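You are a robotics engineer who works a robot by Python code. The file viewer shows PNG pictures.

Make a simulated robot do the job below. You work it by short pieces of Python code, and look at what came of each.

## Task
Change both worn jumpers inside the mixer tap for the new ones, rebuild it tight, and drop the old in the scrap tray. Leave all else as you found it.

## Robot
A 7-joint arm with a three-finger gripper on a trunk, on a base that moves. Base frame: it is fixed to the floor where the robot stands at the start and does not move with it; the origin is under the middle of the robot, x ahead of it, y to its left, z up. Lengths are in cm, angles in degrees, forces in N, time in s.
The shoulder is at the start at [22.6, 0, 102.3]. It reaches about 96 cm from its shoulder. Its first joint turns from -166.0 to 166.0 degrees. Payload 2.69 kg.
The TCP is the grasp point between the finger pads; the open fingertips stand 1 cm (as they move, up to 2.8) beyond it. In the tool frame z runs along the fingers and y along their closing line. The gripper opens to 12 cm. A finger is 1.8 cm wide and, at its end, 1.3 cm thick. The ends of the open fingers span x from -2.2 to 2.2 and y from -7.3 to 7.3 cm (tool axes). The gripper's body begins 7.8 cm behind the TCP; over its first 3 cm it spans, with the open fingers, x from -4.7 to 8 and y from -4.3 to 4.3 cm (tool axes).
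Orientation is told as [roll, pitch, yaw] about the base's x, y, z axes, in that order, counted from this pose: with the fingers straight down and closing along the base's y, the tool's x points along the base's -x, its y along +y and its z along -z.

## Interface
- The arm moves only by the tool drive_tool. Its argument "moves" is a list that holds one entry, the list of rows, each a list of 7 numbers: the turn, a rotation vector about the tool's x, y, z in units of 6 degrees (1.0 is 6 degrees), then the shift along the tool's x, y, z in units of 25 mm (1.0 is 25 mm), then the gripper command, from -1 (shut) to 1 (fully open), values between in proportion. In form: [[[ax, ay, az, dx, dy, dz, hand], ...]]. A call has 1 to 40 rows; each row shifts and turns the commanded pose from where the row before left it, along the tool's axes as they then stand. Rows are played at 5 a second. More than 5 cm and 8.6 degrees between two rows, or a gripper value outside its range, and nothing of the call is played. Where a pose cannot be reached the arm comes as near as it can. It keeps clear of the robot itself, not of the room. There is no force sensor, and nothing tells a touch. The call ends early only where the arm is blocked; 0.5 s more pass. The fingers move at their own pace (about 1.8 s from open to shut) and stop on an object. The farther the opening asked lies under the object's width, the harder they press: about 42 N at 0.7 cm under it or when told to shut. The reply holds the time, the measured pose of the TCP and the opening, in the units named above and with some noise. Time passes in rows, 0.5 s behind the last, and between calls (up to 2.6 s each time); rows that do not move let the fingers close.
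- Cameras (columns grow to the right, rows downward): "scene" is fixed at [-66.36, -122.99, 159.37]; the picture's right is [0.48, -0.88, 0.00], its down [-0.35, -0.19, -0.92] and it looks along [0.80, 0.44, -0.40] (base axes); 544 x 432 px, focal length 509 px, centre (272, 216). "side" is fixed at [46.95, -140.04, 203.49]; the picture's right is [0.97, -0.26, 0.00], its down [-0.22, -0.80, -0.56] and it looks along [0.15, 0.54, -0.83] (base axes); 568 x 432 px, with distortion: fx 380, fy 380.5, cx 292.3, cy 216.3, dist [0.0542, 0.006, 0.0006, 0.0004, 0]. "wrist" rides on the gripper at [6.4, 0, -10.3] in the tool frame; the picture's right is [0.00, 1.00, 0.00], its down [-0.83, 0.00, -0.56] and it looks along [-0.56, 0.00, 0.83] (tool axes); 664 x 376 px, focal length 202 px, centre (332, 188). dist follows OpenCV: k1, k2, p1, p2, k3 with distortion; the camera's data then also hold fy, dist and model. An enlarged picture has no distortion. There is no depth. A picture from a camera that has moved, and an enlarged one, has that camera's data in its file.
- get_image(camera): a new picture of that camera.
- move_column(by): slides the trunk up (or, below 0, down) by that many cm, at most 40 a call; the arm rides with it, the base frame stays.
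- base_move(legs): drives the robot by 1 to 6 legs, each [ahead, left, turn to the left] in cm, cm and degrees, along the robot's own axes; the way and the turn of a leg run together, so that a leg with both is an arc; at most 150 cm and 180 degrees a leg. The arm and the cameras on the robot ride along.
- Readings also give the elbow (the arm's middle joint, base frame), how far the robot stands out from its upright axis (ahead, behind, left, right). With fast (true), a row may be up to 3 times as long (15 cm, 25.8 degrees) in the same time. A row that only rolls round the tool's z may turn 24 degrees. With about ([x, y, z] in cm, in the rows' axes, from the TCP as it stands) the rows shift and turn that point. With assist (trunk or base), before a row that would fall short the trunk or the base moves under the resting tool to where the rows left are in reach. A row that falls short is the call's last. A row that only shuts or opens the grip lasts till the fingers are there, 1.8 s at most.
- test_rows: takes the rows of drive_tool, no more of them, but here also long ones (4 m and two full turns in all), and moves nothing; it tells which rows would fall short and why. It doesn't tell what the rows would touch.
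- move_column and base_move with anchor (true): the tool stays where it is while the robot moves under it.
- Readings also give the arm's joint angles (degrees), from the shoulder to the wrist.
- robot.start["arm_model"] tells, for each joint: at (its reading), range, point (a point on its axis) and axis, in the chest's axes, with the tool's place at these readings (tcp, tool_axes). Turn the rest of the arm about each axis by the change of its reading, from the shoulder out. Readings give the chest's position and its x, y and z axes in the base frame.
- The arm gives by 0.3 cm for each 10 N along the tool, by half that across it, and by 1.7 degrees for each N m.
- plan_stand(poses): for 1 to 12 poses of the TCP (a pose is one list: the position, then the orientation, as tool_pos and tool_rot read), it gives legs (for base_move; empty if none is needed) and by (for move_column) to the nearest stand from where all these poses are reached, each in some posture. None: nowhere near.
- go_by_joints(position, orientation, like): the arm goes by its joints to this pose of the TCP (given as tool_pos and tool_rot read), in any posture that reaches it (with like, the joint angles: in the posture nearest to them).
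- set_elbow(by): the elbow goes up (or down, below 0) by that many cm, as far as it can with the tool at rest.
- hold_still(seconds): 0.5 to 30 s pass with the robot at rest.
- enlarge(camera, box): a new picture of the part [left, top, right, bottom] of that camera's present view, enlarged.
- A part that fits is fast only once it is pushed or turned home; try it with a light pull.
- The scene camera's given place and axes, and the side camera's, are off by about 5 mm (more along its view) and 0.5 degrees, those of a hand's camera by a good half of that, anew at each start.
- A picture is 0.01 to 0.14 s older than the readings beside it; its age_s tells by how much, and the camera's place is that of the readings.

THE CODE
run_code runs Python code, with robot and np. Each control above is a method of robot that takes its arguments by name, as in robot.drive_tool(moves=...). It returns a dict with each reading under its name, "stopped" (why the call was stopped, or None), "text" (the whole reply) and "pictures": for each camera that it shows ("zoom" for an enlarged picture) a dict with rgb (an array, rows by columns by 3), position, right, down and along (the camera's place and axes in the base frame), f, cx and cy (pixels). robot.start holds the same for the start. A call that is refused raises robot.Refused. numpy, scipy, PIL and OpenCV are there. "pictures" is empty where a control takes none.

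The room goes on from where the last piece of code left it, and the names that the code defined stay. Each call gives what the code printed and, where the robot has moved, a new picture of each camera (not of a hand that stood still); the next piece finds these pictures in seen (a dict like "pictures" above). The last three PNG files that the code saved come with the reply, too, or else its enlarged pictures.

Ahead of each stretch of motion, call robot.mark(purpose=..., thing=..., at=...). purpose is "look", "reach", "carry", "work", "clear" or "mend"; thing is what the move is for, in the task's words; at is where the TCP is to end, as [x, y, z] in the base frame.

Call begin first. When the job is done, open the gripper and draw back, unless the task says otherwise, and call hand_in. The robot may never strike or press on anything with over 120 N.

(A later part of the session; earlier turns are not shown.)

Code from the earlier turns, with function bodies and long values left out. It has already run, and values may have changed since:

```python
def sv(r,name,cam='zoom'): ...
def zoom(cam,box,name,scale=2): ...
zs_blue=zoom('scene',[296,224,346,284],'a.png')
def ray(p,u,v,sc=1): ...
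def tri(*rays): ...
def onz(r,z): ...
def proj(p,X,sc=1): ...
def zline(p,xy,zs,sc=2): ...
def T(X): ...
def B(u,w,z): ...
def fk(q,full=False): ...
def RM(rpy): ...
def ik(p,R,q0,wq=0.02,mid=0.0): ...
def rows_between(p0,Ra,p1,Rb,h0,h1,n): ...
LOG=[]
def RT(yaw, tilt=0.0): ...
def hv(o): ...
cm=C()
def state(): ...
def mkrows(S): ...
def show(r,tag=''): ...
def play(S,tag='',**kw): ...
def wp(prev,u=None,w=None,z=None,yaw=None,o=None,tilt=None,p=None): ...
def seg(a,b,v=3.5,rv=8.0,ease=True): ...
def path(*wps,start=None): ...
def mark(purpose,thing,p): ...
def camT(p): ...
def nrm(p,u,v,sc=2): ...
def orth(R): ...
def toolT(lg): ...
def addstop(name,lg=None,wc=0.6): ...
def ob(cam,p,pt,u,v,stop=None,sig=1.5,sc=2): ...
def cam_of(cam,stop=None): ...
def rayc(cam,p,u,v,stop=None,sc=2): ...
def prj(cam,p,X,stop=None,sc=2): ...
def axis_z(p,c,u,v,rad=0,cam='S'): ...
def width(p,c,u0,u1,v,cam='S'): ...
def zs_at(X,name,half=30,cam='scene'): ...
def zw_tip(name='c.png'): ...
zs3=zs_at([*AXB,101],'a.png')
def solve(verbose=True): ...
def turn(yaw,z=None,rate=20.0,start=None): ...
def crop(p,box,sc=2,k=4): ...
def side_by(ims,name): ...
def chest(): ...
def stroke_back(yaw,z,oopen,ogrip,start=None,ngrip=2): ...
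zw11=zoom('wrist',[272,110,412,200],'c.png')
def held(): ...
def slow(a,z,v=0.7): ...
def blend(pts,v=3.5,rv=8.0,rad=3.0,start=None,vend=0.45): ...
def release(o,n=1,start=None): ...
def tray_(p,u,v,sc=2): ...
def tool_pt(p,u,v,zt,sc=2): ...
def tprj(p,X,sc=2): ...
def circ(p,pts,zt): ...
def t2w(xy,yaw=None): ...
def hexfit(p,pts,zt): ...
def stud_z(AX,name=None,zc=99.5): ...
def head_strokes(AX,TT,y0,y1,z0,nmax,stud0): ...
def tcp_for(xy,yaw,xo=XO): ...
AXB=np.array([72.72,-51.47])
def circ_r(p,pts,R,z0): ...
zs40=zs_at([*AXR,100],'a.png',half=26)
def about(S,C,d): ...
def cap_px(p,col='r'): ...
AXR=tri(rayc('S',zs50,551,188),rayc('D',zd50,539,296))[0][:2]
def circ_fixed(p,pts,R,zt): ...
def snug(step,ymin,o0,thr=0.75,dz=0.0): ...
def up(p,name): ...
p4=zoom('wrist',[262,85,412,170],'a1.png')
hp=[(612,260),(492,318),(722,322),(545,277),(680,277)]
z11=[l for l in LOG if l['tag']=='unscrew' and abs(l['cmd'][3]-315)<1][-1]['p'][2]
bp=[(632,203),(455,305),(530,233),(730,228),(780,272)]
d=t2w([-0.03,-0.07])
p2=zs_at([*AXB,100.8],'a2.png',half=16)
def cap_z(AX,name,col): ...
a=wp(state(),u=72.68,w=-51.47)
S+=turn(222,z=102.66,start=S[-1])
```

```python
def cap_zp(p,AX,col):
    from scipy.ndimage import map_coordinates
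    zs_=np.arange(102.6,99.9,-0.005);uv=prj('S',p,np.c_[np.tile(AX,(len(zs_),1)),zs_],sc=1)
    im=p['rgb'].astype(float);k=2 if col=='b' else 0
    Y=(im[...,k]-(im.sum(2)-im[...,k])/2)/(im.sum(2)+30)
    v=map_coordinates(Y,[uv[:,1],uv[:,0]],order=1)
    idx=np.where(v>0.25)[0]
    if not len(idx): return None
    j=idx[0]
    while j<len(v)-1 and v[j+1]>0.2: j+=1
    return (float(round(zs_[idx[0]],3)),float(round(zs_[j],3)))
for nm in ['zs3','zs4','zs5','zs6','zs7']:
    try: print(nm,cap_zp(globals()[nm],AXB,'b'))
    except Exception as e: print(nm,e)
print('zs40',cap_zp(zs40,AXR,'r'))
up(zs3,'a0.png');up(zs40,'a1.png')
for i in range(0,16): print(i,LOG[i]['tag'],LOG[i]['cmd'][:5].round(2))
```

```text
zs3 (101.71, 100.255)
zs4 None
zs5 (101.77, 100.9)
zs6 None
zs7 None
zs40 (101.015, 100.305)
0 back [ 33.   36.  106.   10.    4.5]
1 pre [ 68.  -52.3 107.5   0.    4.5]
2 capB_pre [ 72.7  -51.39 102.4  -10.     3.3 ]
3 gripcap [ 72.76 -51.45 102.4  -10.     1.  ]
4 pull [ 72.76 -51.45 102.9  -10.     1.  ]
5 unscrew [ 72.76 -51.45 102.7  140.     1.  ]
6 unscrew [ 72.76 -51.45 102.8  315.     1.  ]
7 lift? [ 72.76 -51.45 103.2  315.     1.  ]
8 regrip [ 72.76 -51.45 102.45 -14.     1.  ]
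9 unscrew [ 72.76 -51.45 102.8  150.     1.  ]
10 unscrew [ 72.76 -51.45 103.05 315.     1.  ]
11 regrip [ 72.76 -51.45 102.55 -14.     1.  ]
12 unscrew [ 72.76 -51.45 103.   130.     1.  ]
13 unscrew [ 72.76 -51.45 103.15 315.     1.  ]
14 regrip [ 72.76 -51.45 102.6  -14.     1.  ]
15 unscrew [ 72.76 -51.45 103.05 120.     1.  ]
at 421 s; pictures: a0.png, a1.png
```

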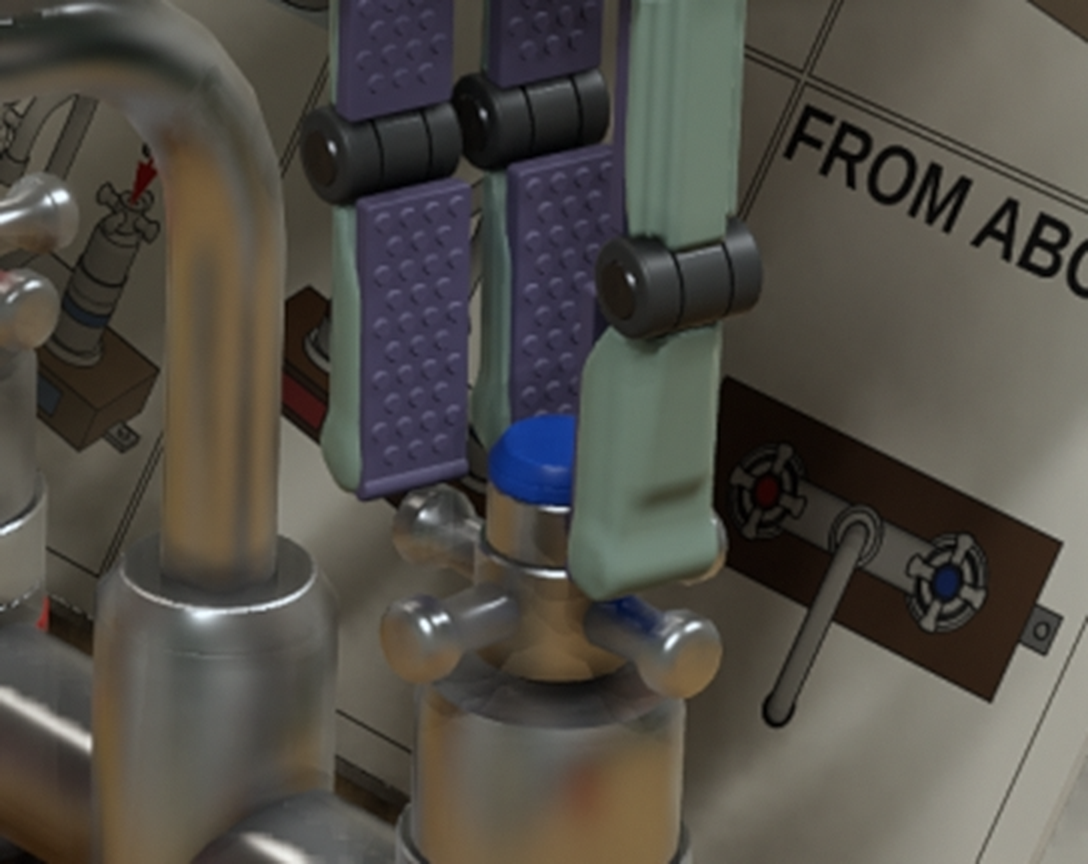

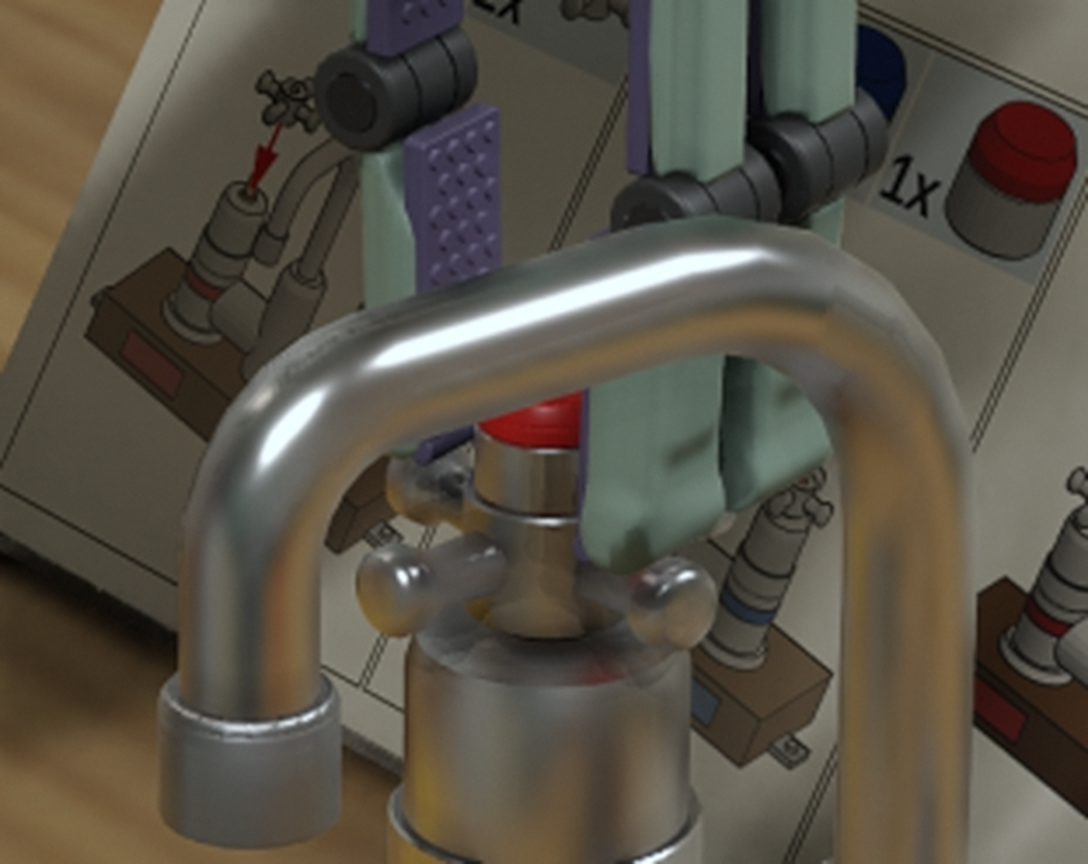

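```python
play(turn(-14,z=102.58),'stroke');chest()
for zg in (102.63,102.55):
    S=stroke_back(315,zg,2.9,1.0);S+=turn(-14,z=zg-0.11,start=S[-1])
    play(S,'stroke');chest()
S=stroke_back(315,102.5,2.9,1.0);S+=turn(222,z=102.46,start=S[-1])
play(S,'stroke');chest()
print(cap_zp(zs_at([*AXB,100.8],'a2.png',half=16),AXB,'b'))
p1=zoom('wrist',[272,110,412,200],'a1.png')
```

```text
stroke t=423.7 cmd=[ 72.68 -51.47 102.58 -14.     1.     0.  ] err=[ 0.11  0.02 -0.25] dR=[-0.32 -0.03  0.2 ] open=1.97 q=[-37.8, 107.0, 72.4, 86.0, 73.2, 108.0, 163.0] elbow=[ 42. -37. 114.] stop=None
  chest [-15.32, -68.37, 102.37] [-0.0002, 0.0002, 1.0] fk [ 72.85 -51.4  102.47]
stroke t=432.8 cmd=[ 72.68 -51.47 102.52 -14.     1.     0.  ] err=[ 0.1   0.05 -0.23] dR=[ 0.22  0.05 -0.1 ] open=1.97 q=[-37.7, 106.4, 72.1, 86.5, 74.1, 108.3, 162.9] elbow=[ 42. -37. 114.] stop=None
  chest [-15.36, -68.45, 102.56] [-0.0002, 0.0003, 1.0] fk [ 72.84 -51.5  102.39]
stroke t=441.8 cmd=[ 72.68 -51.47 102.44 -14.     1.     0.  ] err=[ 0.08  0.03 -0.19] dR=[-0.36 -0.22  0.3 ] open=1.97 q=[-37.7, 105.5, 71.2, 86.6, 74.6, 108.7, 162.5] elbow=[ 42. -37. 113.] stop=None
  chest [-15.36, -68.34, 102.49] [-0.0002, 0.0001, 1.0] fk [ 72.79 -51.42 102.29]
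stroke t=448.5 cmd=[ 72.68 -51.47 102.46 222.     1.     0.  ] err=[ 0.14  0.18 -0.29] dR=[0.15 0.28 0.6 ] open=1.97 q=[-38.7, 109.5, 75.2, 86.3, 70.9, 105.4, -72.5] elbow=[ 41. -37. 116.] stop=None
  chest [-15.36, -68.3, 102.24] [-0.0001, 0.0002, 1.0] fk [ 72.75 -51.23 102.12]
(101.705, 100.885)
at 449 s; pictures: scene, wrist, side, a2.png, a1.png
```

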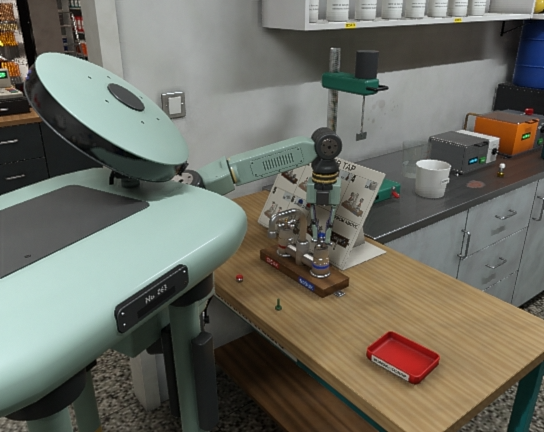

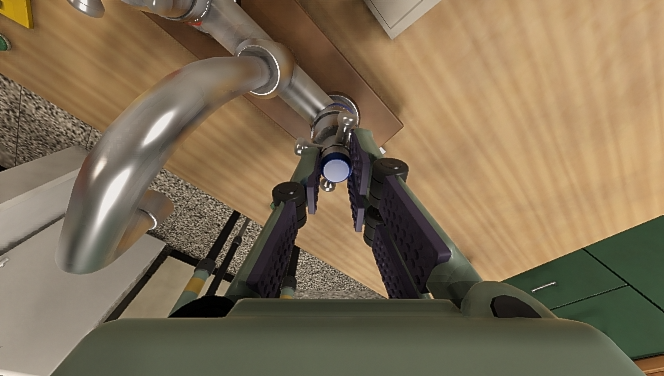

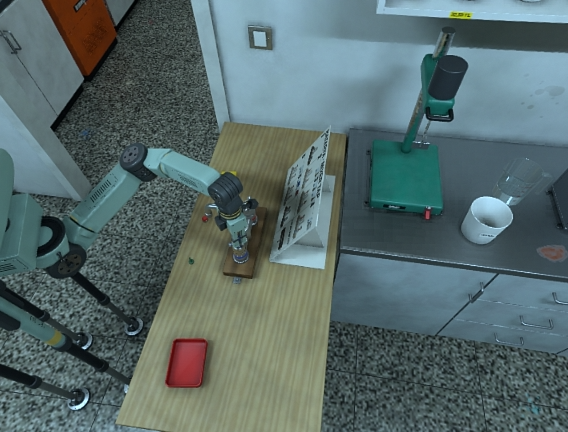

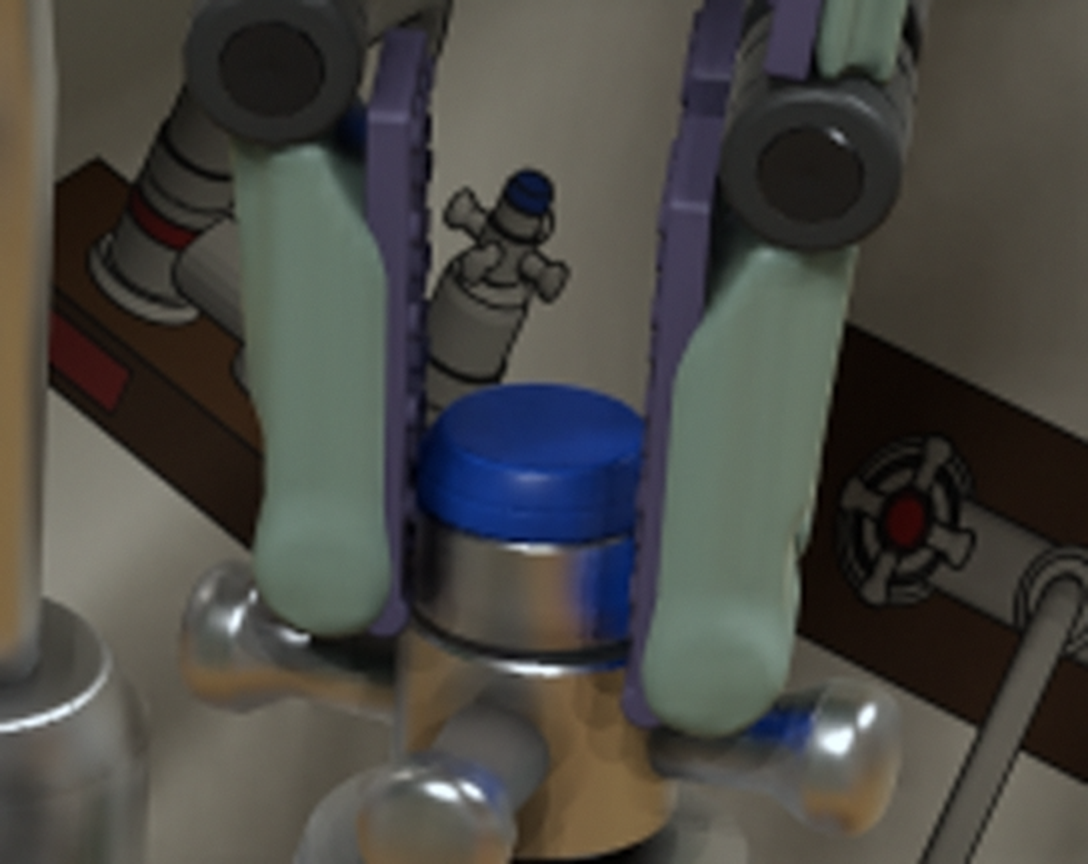

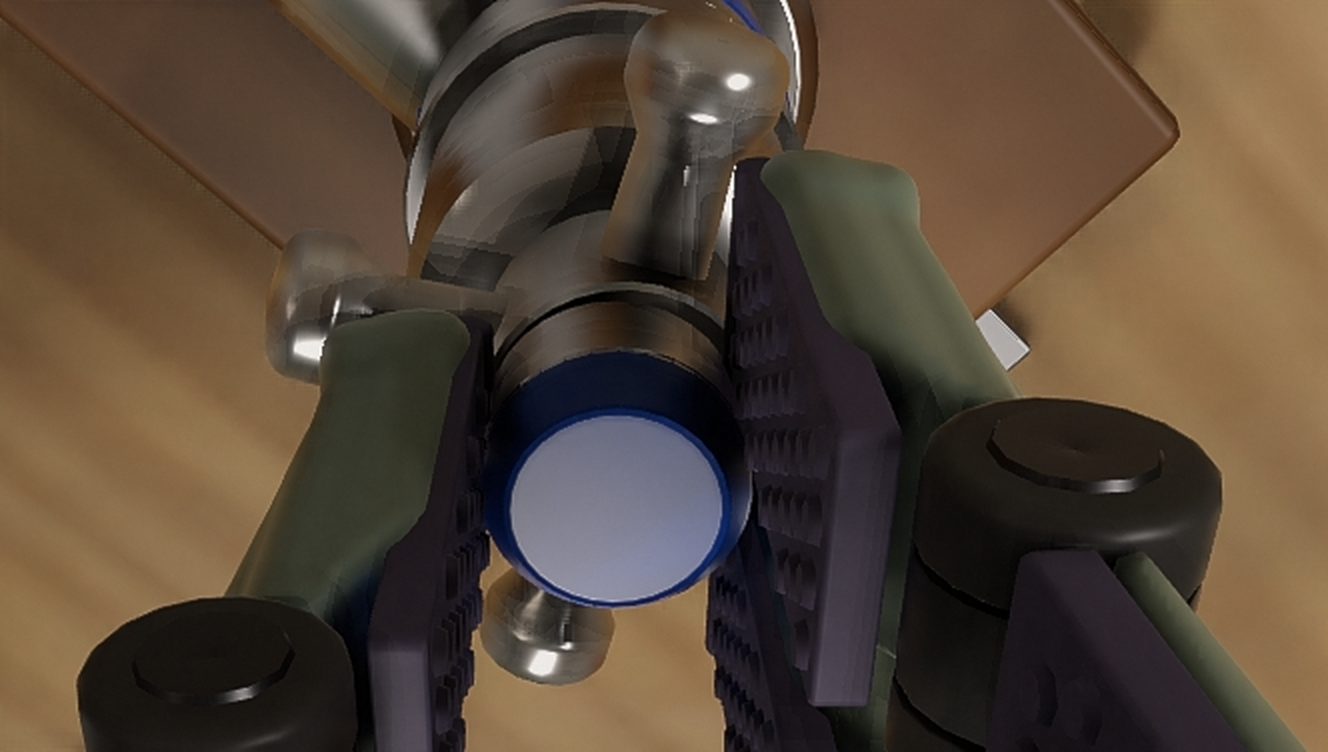

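```python
play(turn(192,z=102.46,rate=10),'screw');chest()
print(cap_zp(zs_at([*AXB,100.8],'a2.png',half=16),AXB,'b'))
p1=zoom('wrist',[252,95,422,200],'a1.png')
```

```text
screw t=449.7 cmd=[ 72.68 -51.47 102.46 192.     1.     0.  ] err=[ 0.16  0.19 -0.29] dR=[ 0.22 -0.06  0.5 ] open=1.97 q=[-38.4, 108.1, 74.0, 86.6, 72.4, 106.4, -43.0] elbow=[ 42. -37. 115.] stop=None
  chest [-15.4, -68.44, 102.52] [-0.0002, 0.0002, 1.0] fk [ 72.8  -51.39 102.22]
None
at 450 s; pictures: scene, wrist, side, a2.png, a1.png
```

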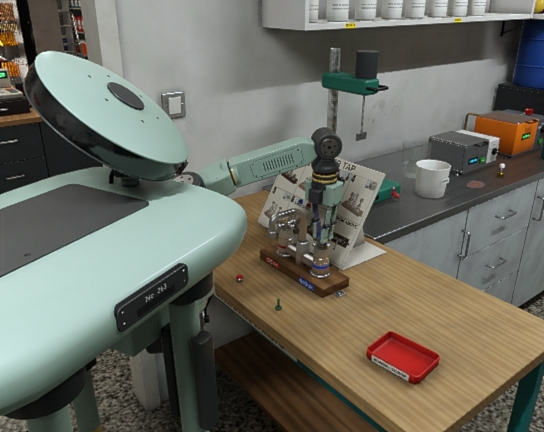

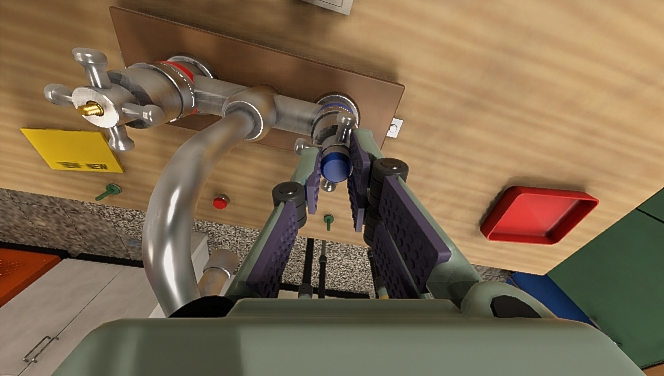

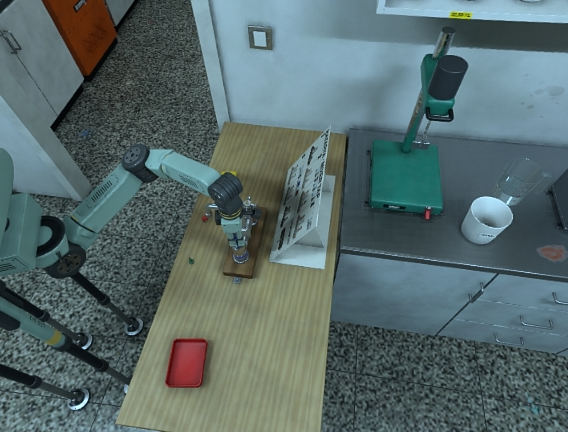

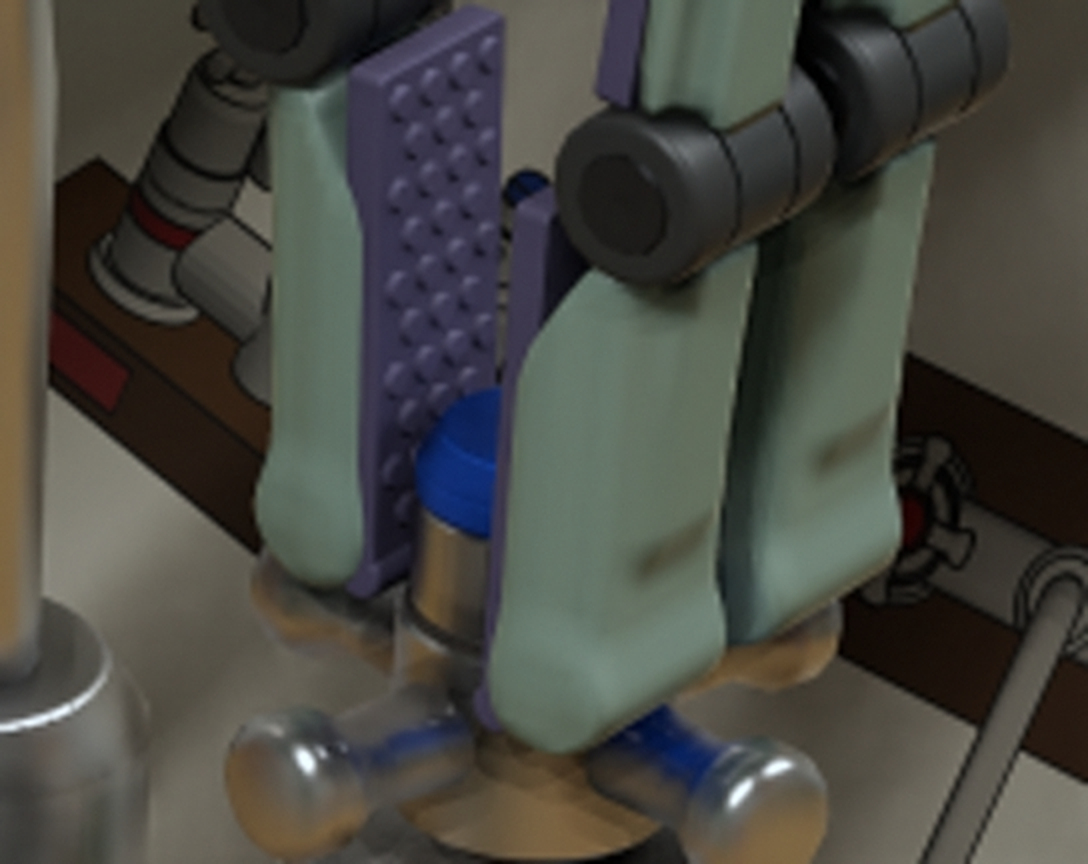

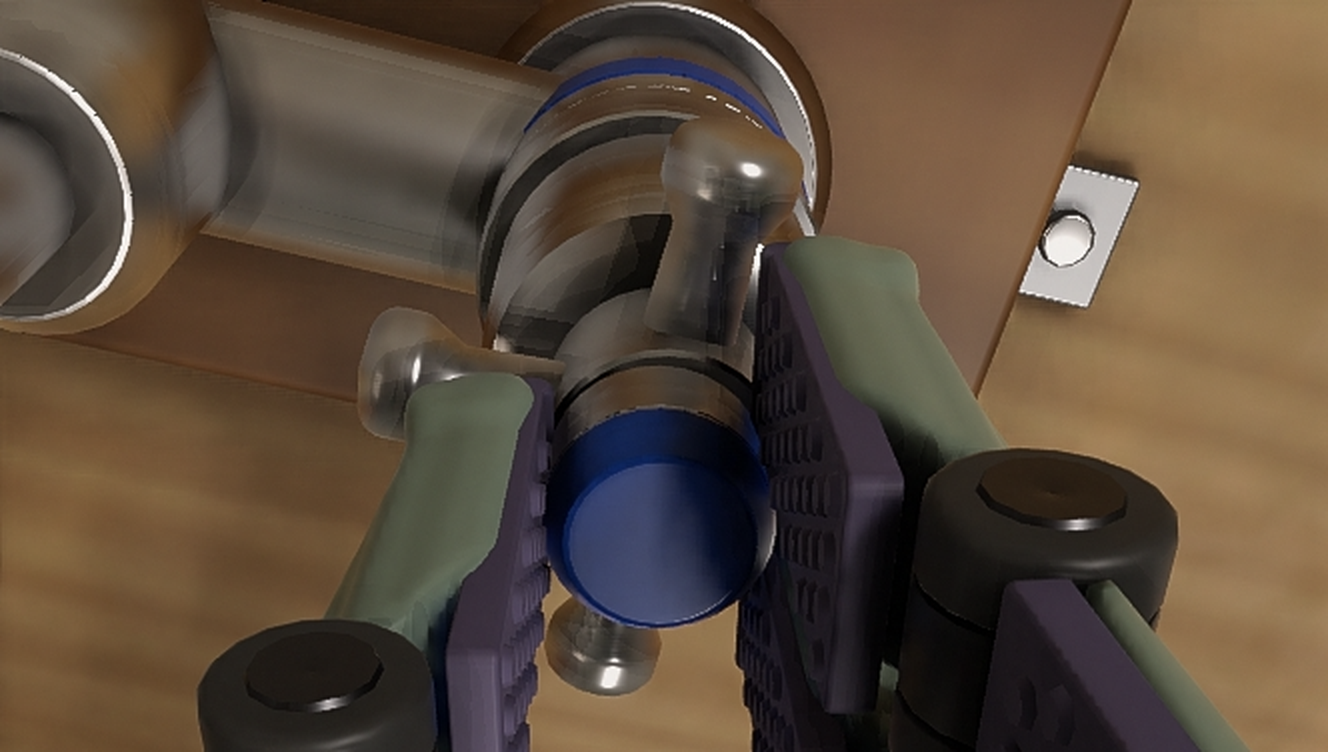

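```python
a=wp(state(),o=2.6);b=wp(a,z=102.74,w=-51.52);g=wp(b,o=1.0)
play([a,b,b,g,g],'regrip');chest()
p0=zoom('wrist',[272,110,412,200],'a0.png')
play(turn(112,z=102.70),'screw');chest()
for y in (100,90,80):
    play(turn(y,rate=6),'snug')
p1=zoom('wrist',[272,110,412,200],'a1.png')
```

```text
regrip t=451.8 cmd=[ 72.68 -51.52 102.74 192.     1.     0.  ] err=[ 0.02  0.14 -0.26] dR=[0.51 0.01 0.5 ] open=1.97 q=[-38.3, 108.5, 73.9, 86.5, 72.2, 106.7, -43.0] elbow=[ 42. -37. 115.] stop=None
  chest [-15.37, -68.43, 102.5] [0.0001, 0.0003, 1.0] fk [ 72.73 -51.44 102.52]
screw t=453.2 cmd=[ 72.68 -51.52 102.7  112.     1.     0.  ] err=[ 0.13  0.15 -0.14] dR=[ 0.39 -0.16  0.8 ] open=1.97 q=[-38.1, 107.5, 73.0, 86.6, 73.2, 107.3, 36.4] elbow=[ 42. -37. 115.] stop=None
  chest [-15.35, -68.42, 102.54] [0.0, 0.0004, 1.0] fk [ 72.83 -51.43 102.48]
snug t=454.0 cmd=[ 72.68 -51.52 102.7  100.     1.     0.  ] err=[ 0.14  0.16 -0.14] dR=[ 0.25 -0.26  0.8 ] open=1.97 q=[-38.7, 109.4, 74.8, 86.5, 71.2, 105.4, 49.0] elbow=[ 41. -37. 115.] stop=None
snug t=454.8 cmd=[ 72.68 -51.52 102.7   90.     1.     0.  ] err=[ 0.14  0.15 -0.15] dR=[ 0.1 -0.2  0.9] open=1.97 q=[-38.5, 108.6, 74.0, 86.4, 72.0, 106.2, 58.7] elbow=[ 41. -37. 115.] stop=None
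snug t=455.6 cmd=[ 72.68 -51.52 102.7   80.     1.     0.  ] err=[ 0.14  0.12 -0.15] dR=[ 0.12 -0.53  1.2 ] open=1.97 q=[-38.4, 107.7, 73.1, 86.6, 72.8, 106.8, 68.1] elbow=[ 42. -37. 114.] stop=None
at 456 s; pictures: scene, wrist, side, a0.png, a1.png
```

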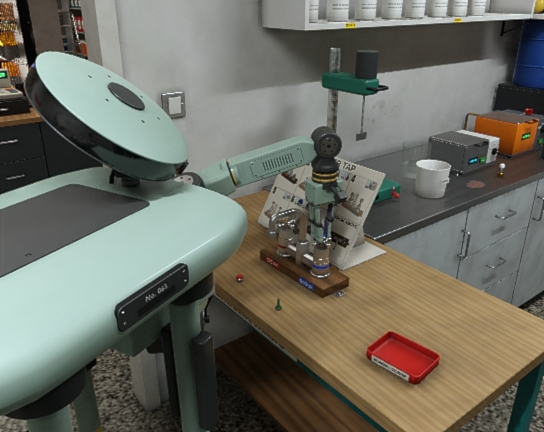

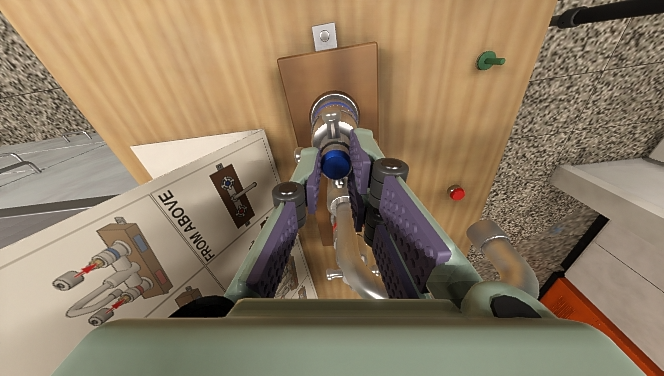

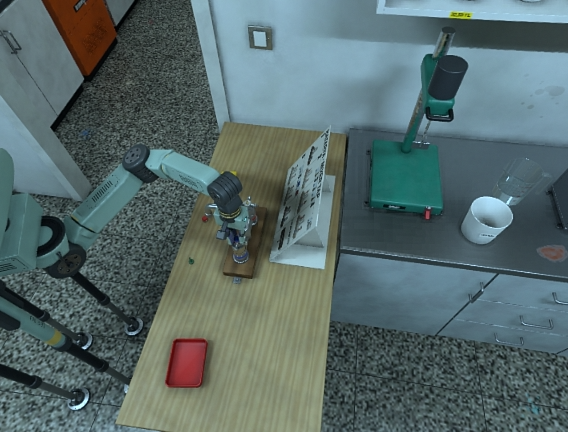

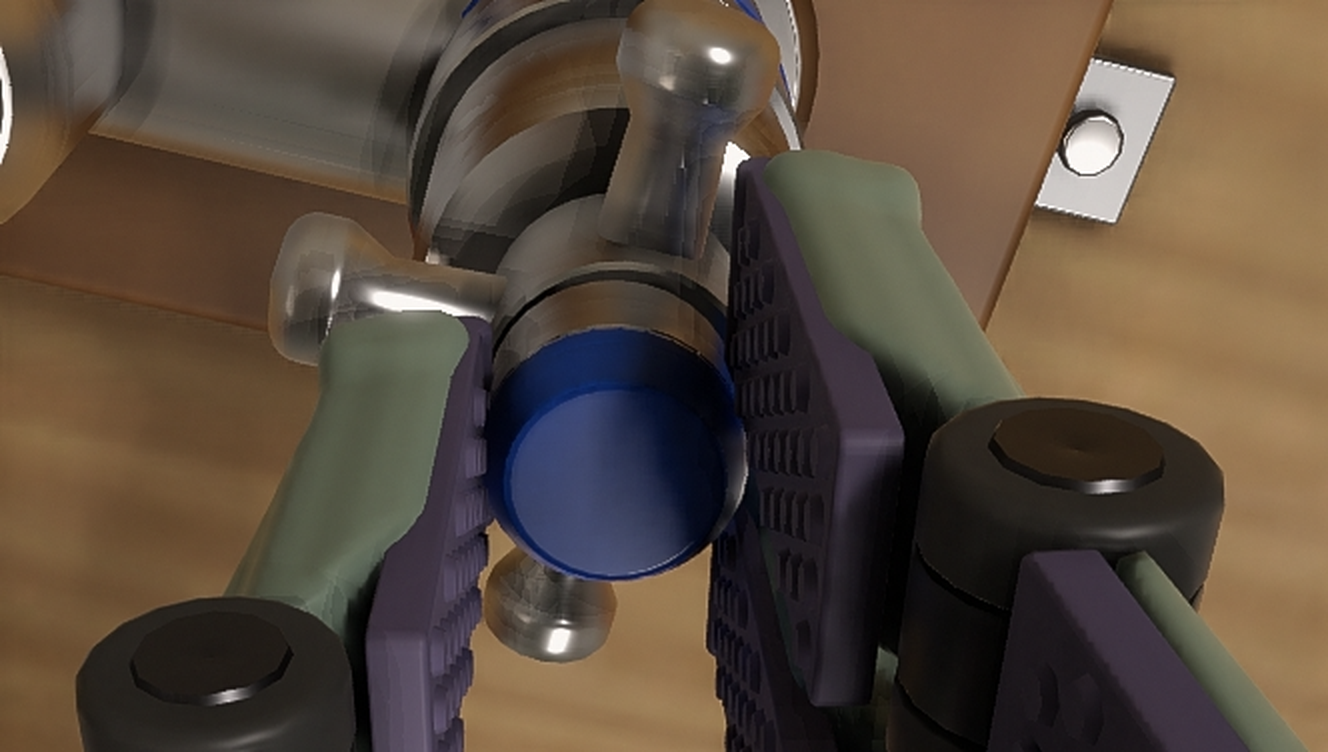

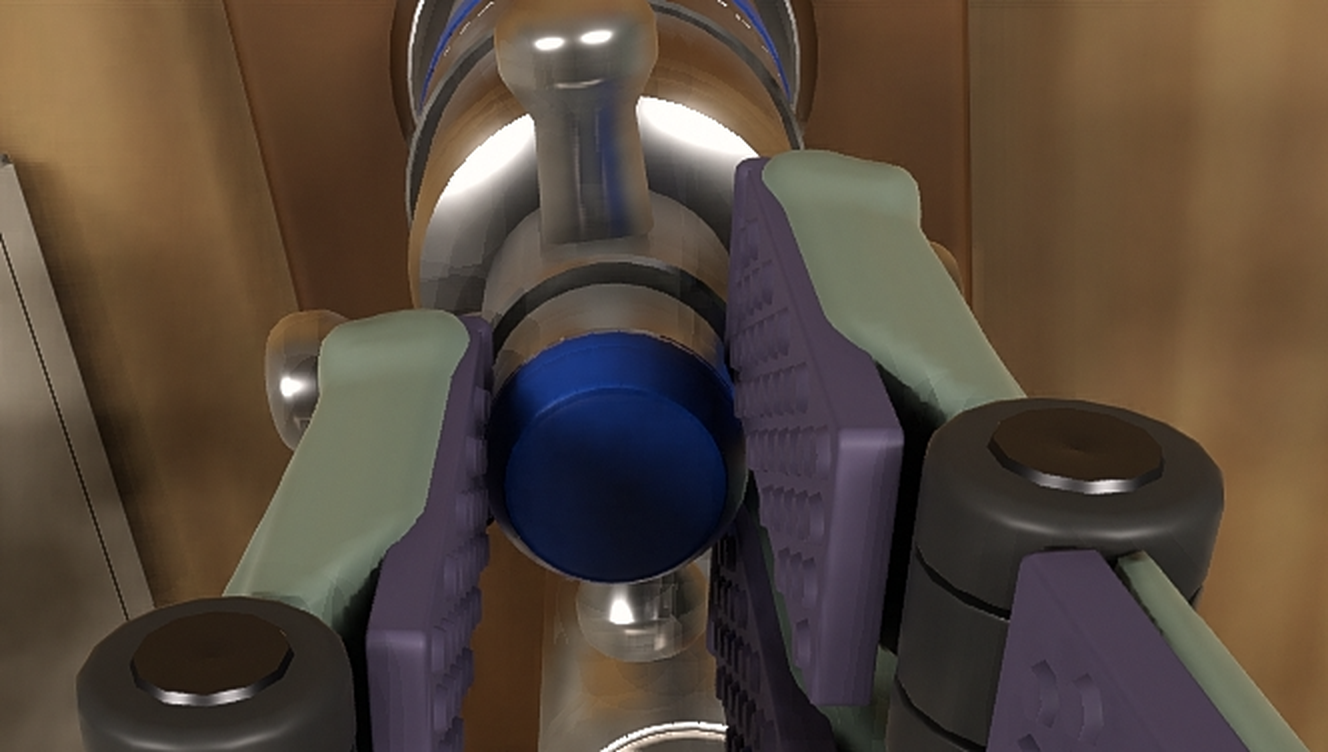

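```python
for y in (70,58):
    play(turn(y,rate=6),'nip')
chest()
print(cap_zp(zs_at([*AXB,100.8],'a2.png',half=16),AXB,'b'))
p1=zoom('wrist',[272,110,412,200],'a1.png')
```

```text
nip t=456.4 cmd=[ 72.68 -51.52 102.7   70.     1.     0.  ] err=[ 0.27  0.08 -0.35] dR=[ 0.12 -0.26  1.  ] open=1.97 q=[-38.4, 108.4, 73.7, 86.3, 72.0, 106.4, 78.5] elbow=[ 42. -37. 114.] stop=None
nip t=457.5 cmd=[ 72.68 -51.52 102.7   58.     1.     0.  ] err=[ 0.26  0.08 -0.35] dR=[ 0.29 -0.3   0.4 ] open=2.0 q=[-38.1, 107.5, 72.7, 86.6, 73.2, 107.3, 90.7] elbow=[ 42. -37. 114.] stop=None
  chest [-15.31, -68.37, 102.4] [0.0002, 0.0001, 1.0] fk [ 72.87 -51.45 102.51]
(101.65, 100.84)
at 457 s; pictures: scene, wrist, side, a2.png, a1.png
```

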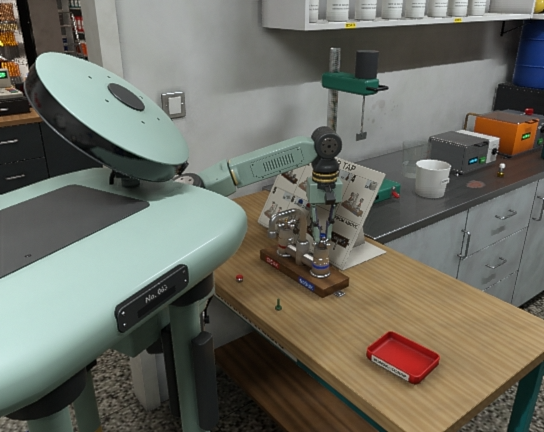

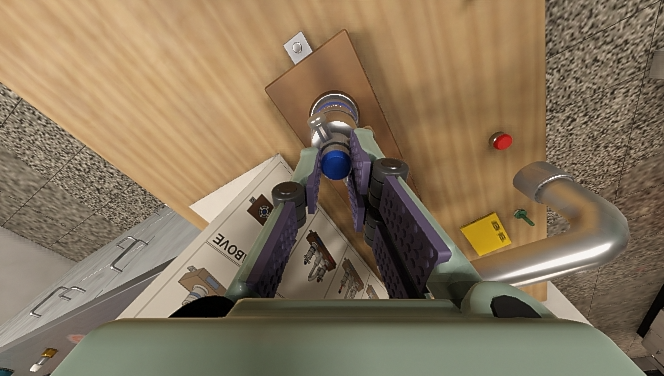

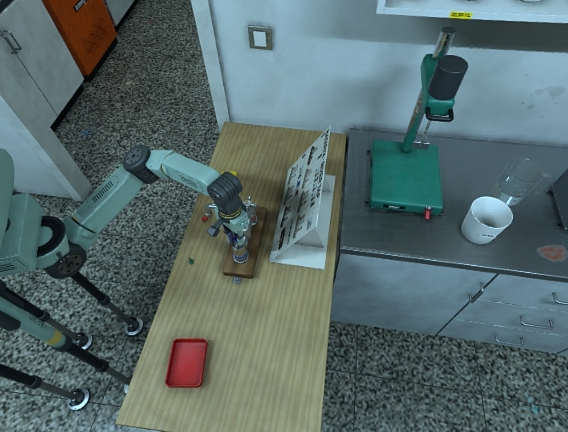

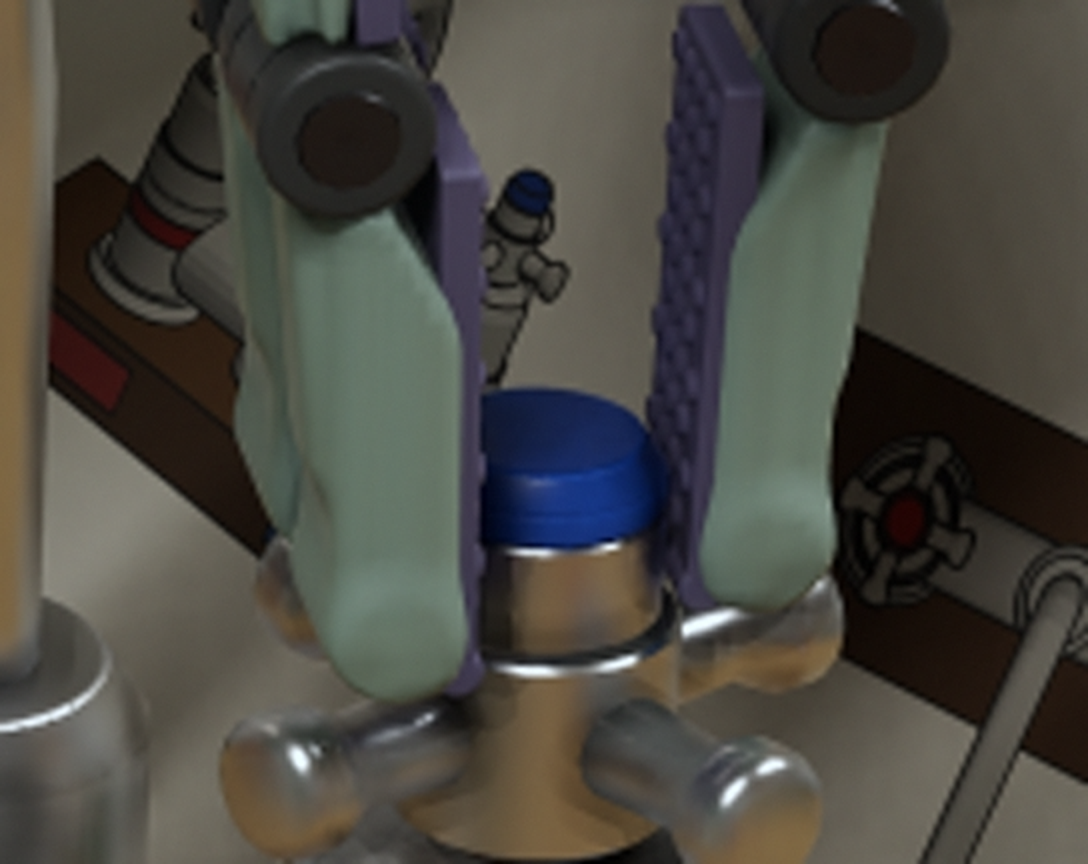

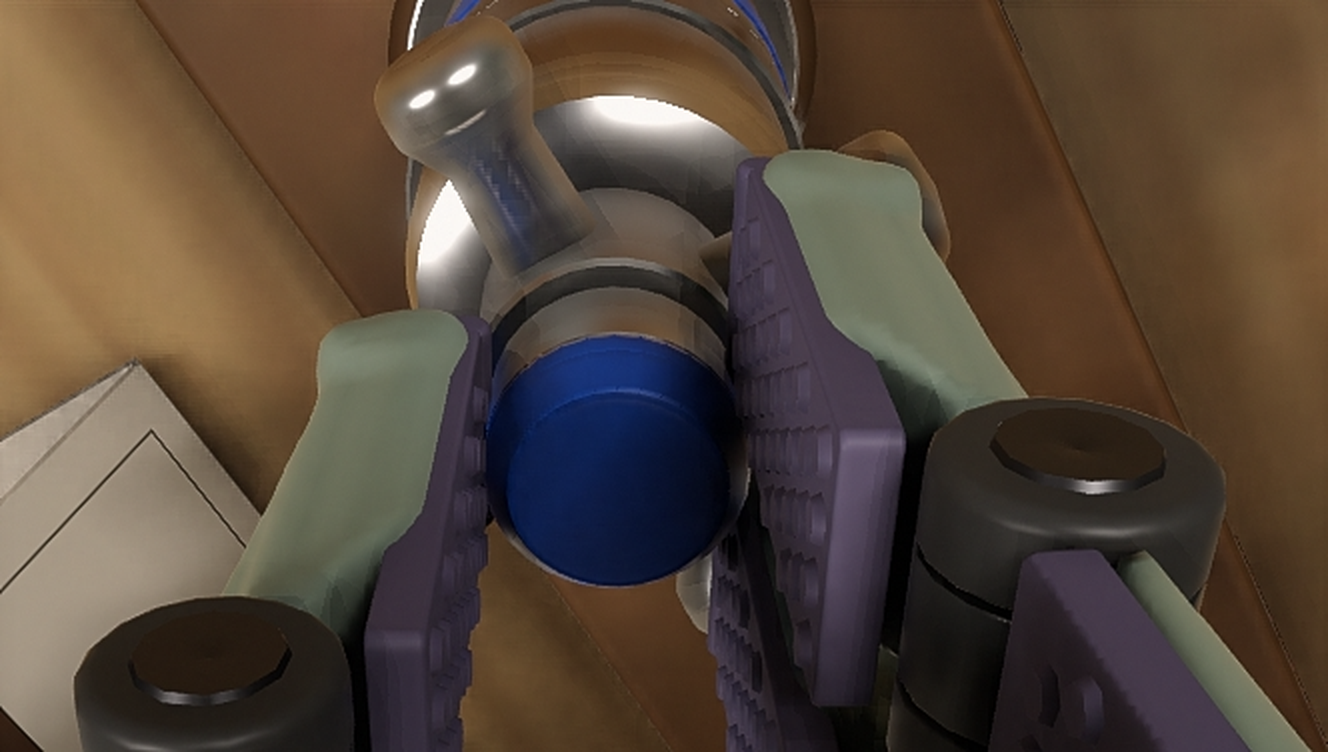

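```python
s=zs3['f']/509;print(s,zs3['cx'],zs3['cy'])
l=272-(zs3['cx']+0.5)/s+0.5;t=216-(zs3['cy']+0.5)/s+0.5;print(l,t,544/s,432/s)
def prof(p,AX,col,zs_=np.arange(102.2,99.3,-0.005)):
    from scipy.ndimage import map_coordinates
    out=[]
    for dl in (-0.15,0,0.15):
        X=np.c_[np.tile(np.array(AX)+dl*np.array([0.72,-0.69]),(len(zs_),1)),zs_]
        uv=prj('S',p,X,sc=1);im=p['rgb'].astype(float);k=2 if col=='b' else 0
        Y=(im[...,k]-(im.sum(2)-im[...,k])/2)
        out.append(map_coordinates(Y,[uv[:,1],uv[:,0]],order=1))
    return zs_,np.mean(out,0)
def edges(p,AX,col):
    z,v=prof(p,AX,col);m=v.max();i=np.where(v>0.4*m)[0]
    def sub(i0,sgn):
        lo=v[max(i0-25,0)] if sgn>0 else v[min(i0+25,len(v)-1)];hi=v[i0+20*sgn];th=(lo+hi)/2
        k=np.arange(i0-25,i0+25);k=k[(k>=0)&(k<len(v))];kk=k[v[k]>th];return round(z[kk[0] if sgn>0 else kk[-1]],3)
    return sub(i[0],1),sub(i[-1],-1)
pp=zoom('scene',[int(round(l)),int(round(t)),int(round(l+544/s)),int(round(l*0+t+46.5))],'a1.png')
print(pp['f'],pp['cx'],pp['cy'])
print('start',edges(zs3,AXB,'b'),edges(zs_blue,AXB,'b'),'now',edges(pp,AXB,'b'))
up(zs_blue,'a0.png')
```

```text
9.070530451866404 -172.3 57.3
291.4404578829951 210.12771556672226 59.97444172496698 47.62676254629731
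4616.9 -172.3 57.3
start (np.float64(101.705), np.float64(100.265)) (np.float64(101.7), np.float64(100.24)) now (np.float64(101.69), np.float64(100.235))
at 457 s; pictures: a1.png, a0.png
```

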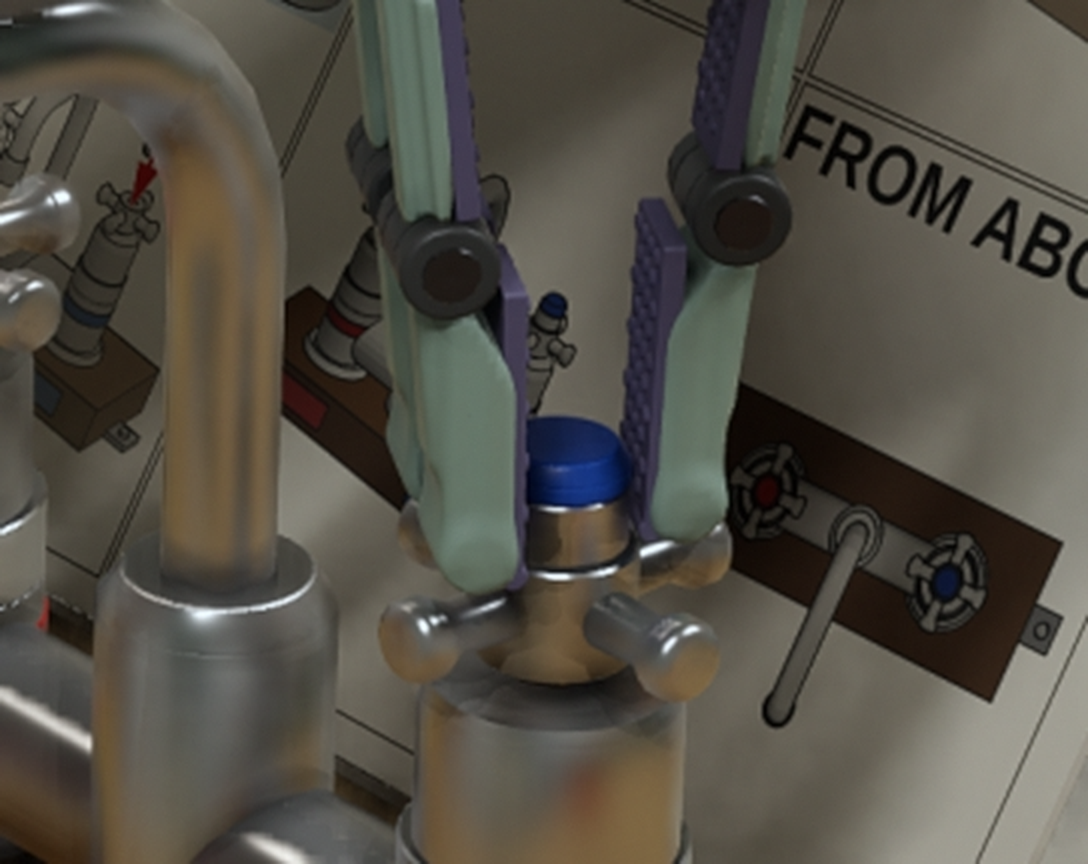

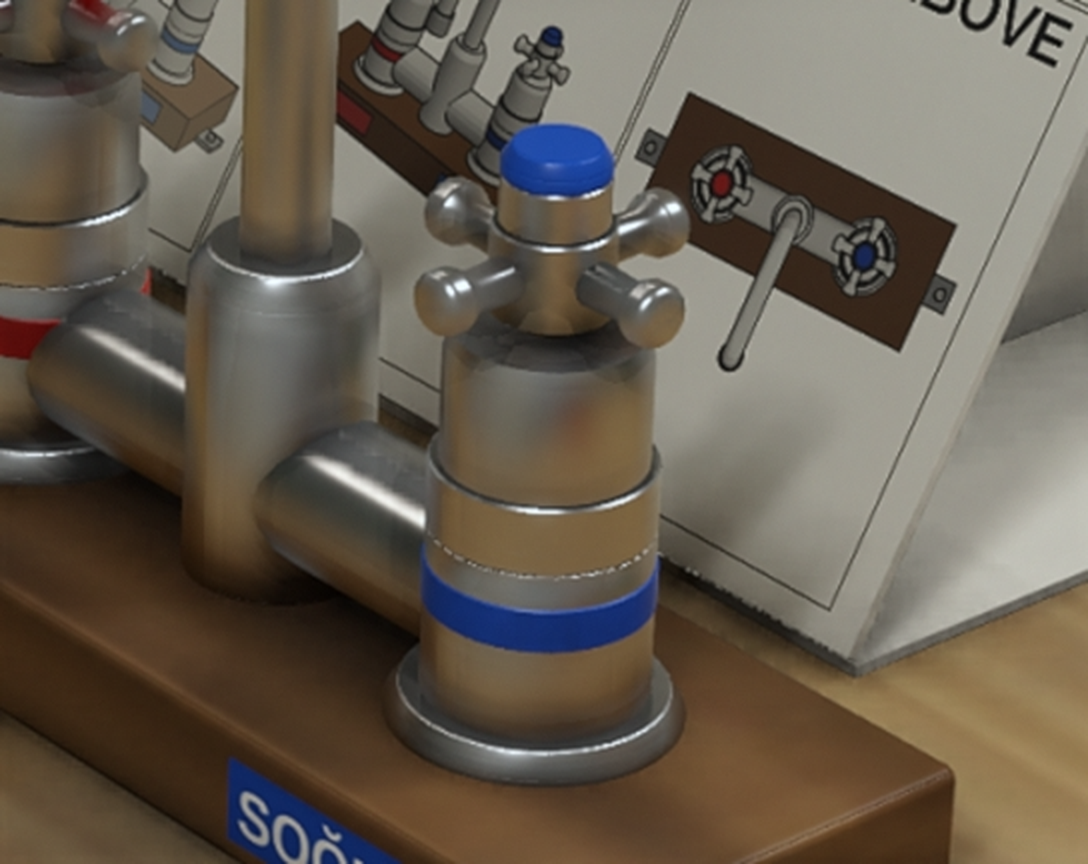

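```python
for y in (48,38):
    play(turn(y,rate=6),'nip')
p0=zoom('wrist',[272,110,412,200],'a0.png')
mark('work','blue cap: light pull',[cm.p[0],cm.p[1],102.5])
play([wp(state(),z=103.05)],'pull');chest()
pp=zoom('scene',[int(round(l)),int(round(t)),int(round(l+544/s)),int(round(t+46.5))],'a1.png');print(edges(pp,AXB,'b'))
```

```text
nip t=458.4 cmd=[ 72.68 -51.52 102.7   48.     1.     0.  ] err=[ 0.24  0.09 -0.35] dR=[-0.12 -0.43  0.7 ] open=1.96 q=[-38.9, 109.4, 74.7, 86.6, 71.0, 105.1, 101.2] elbow=[ 41. -37. 115.] stop=None
nip t=459.3 cmd=[ 72.68 -51.52 102.7   38.     1.     0.  ] err=[ 0.22  0.09 -0.36] dR=[ 0.06 -0.08  0.8 ] open=1.96 q=[-38.5, 108.6, 74.1, 86.4, 71.7, 106.2, 110.8] elbow=[ 42. -37. 115.] stop=None
pull t=459.7 cmd=[ 72.68 -51.52 103.05  38.     1.     0.  ] err=[ 0.22  0.08 -0.7 ] dR=[0.08 0.06 0.5 ] open=1.96 q=[-38.5, 108.7, 74.0, 86.4, 71.6, 106.4, 111.0] elbow=[ 42. -37. 115.] stop=None
  chest [-15.38, -68.39, 102.47] [0.0008, -0.0001, 1.0] fk [ 72.67 -51.45 102.52]
(np.float64(101.7), np.float64(100.235))
at 460 s; pictures: scene, wrist, side, a0.png, a1.png
```

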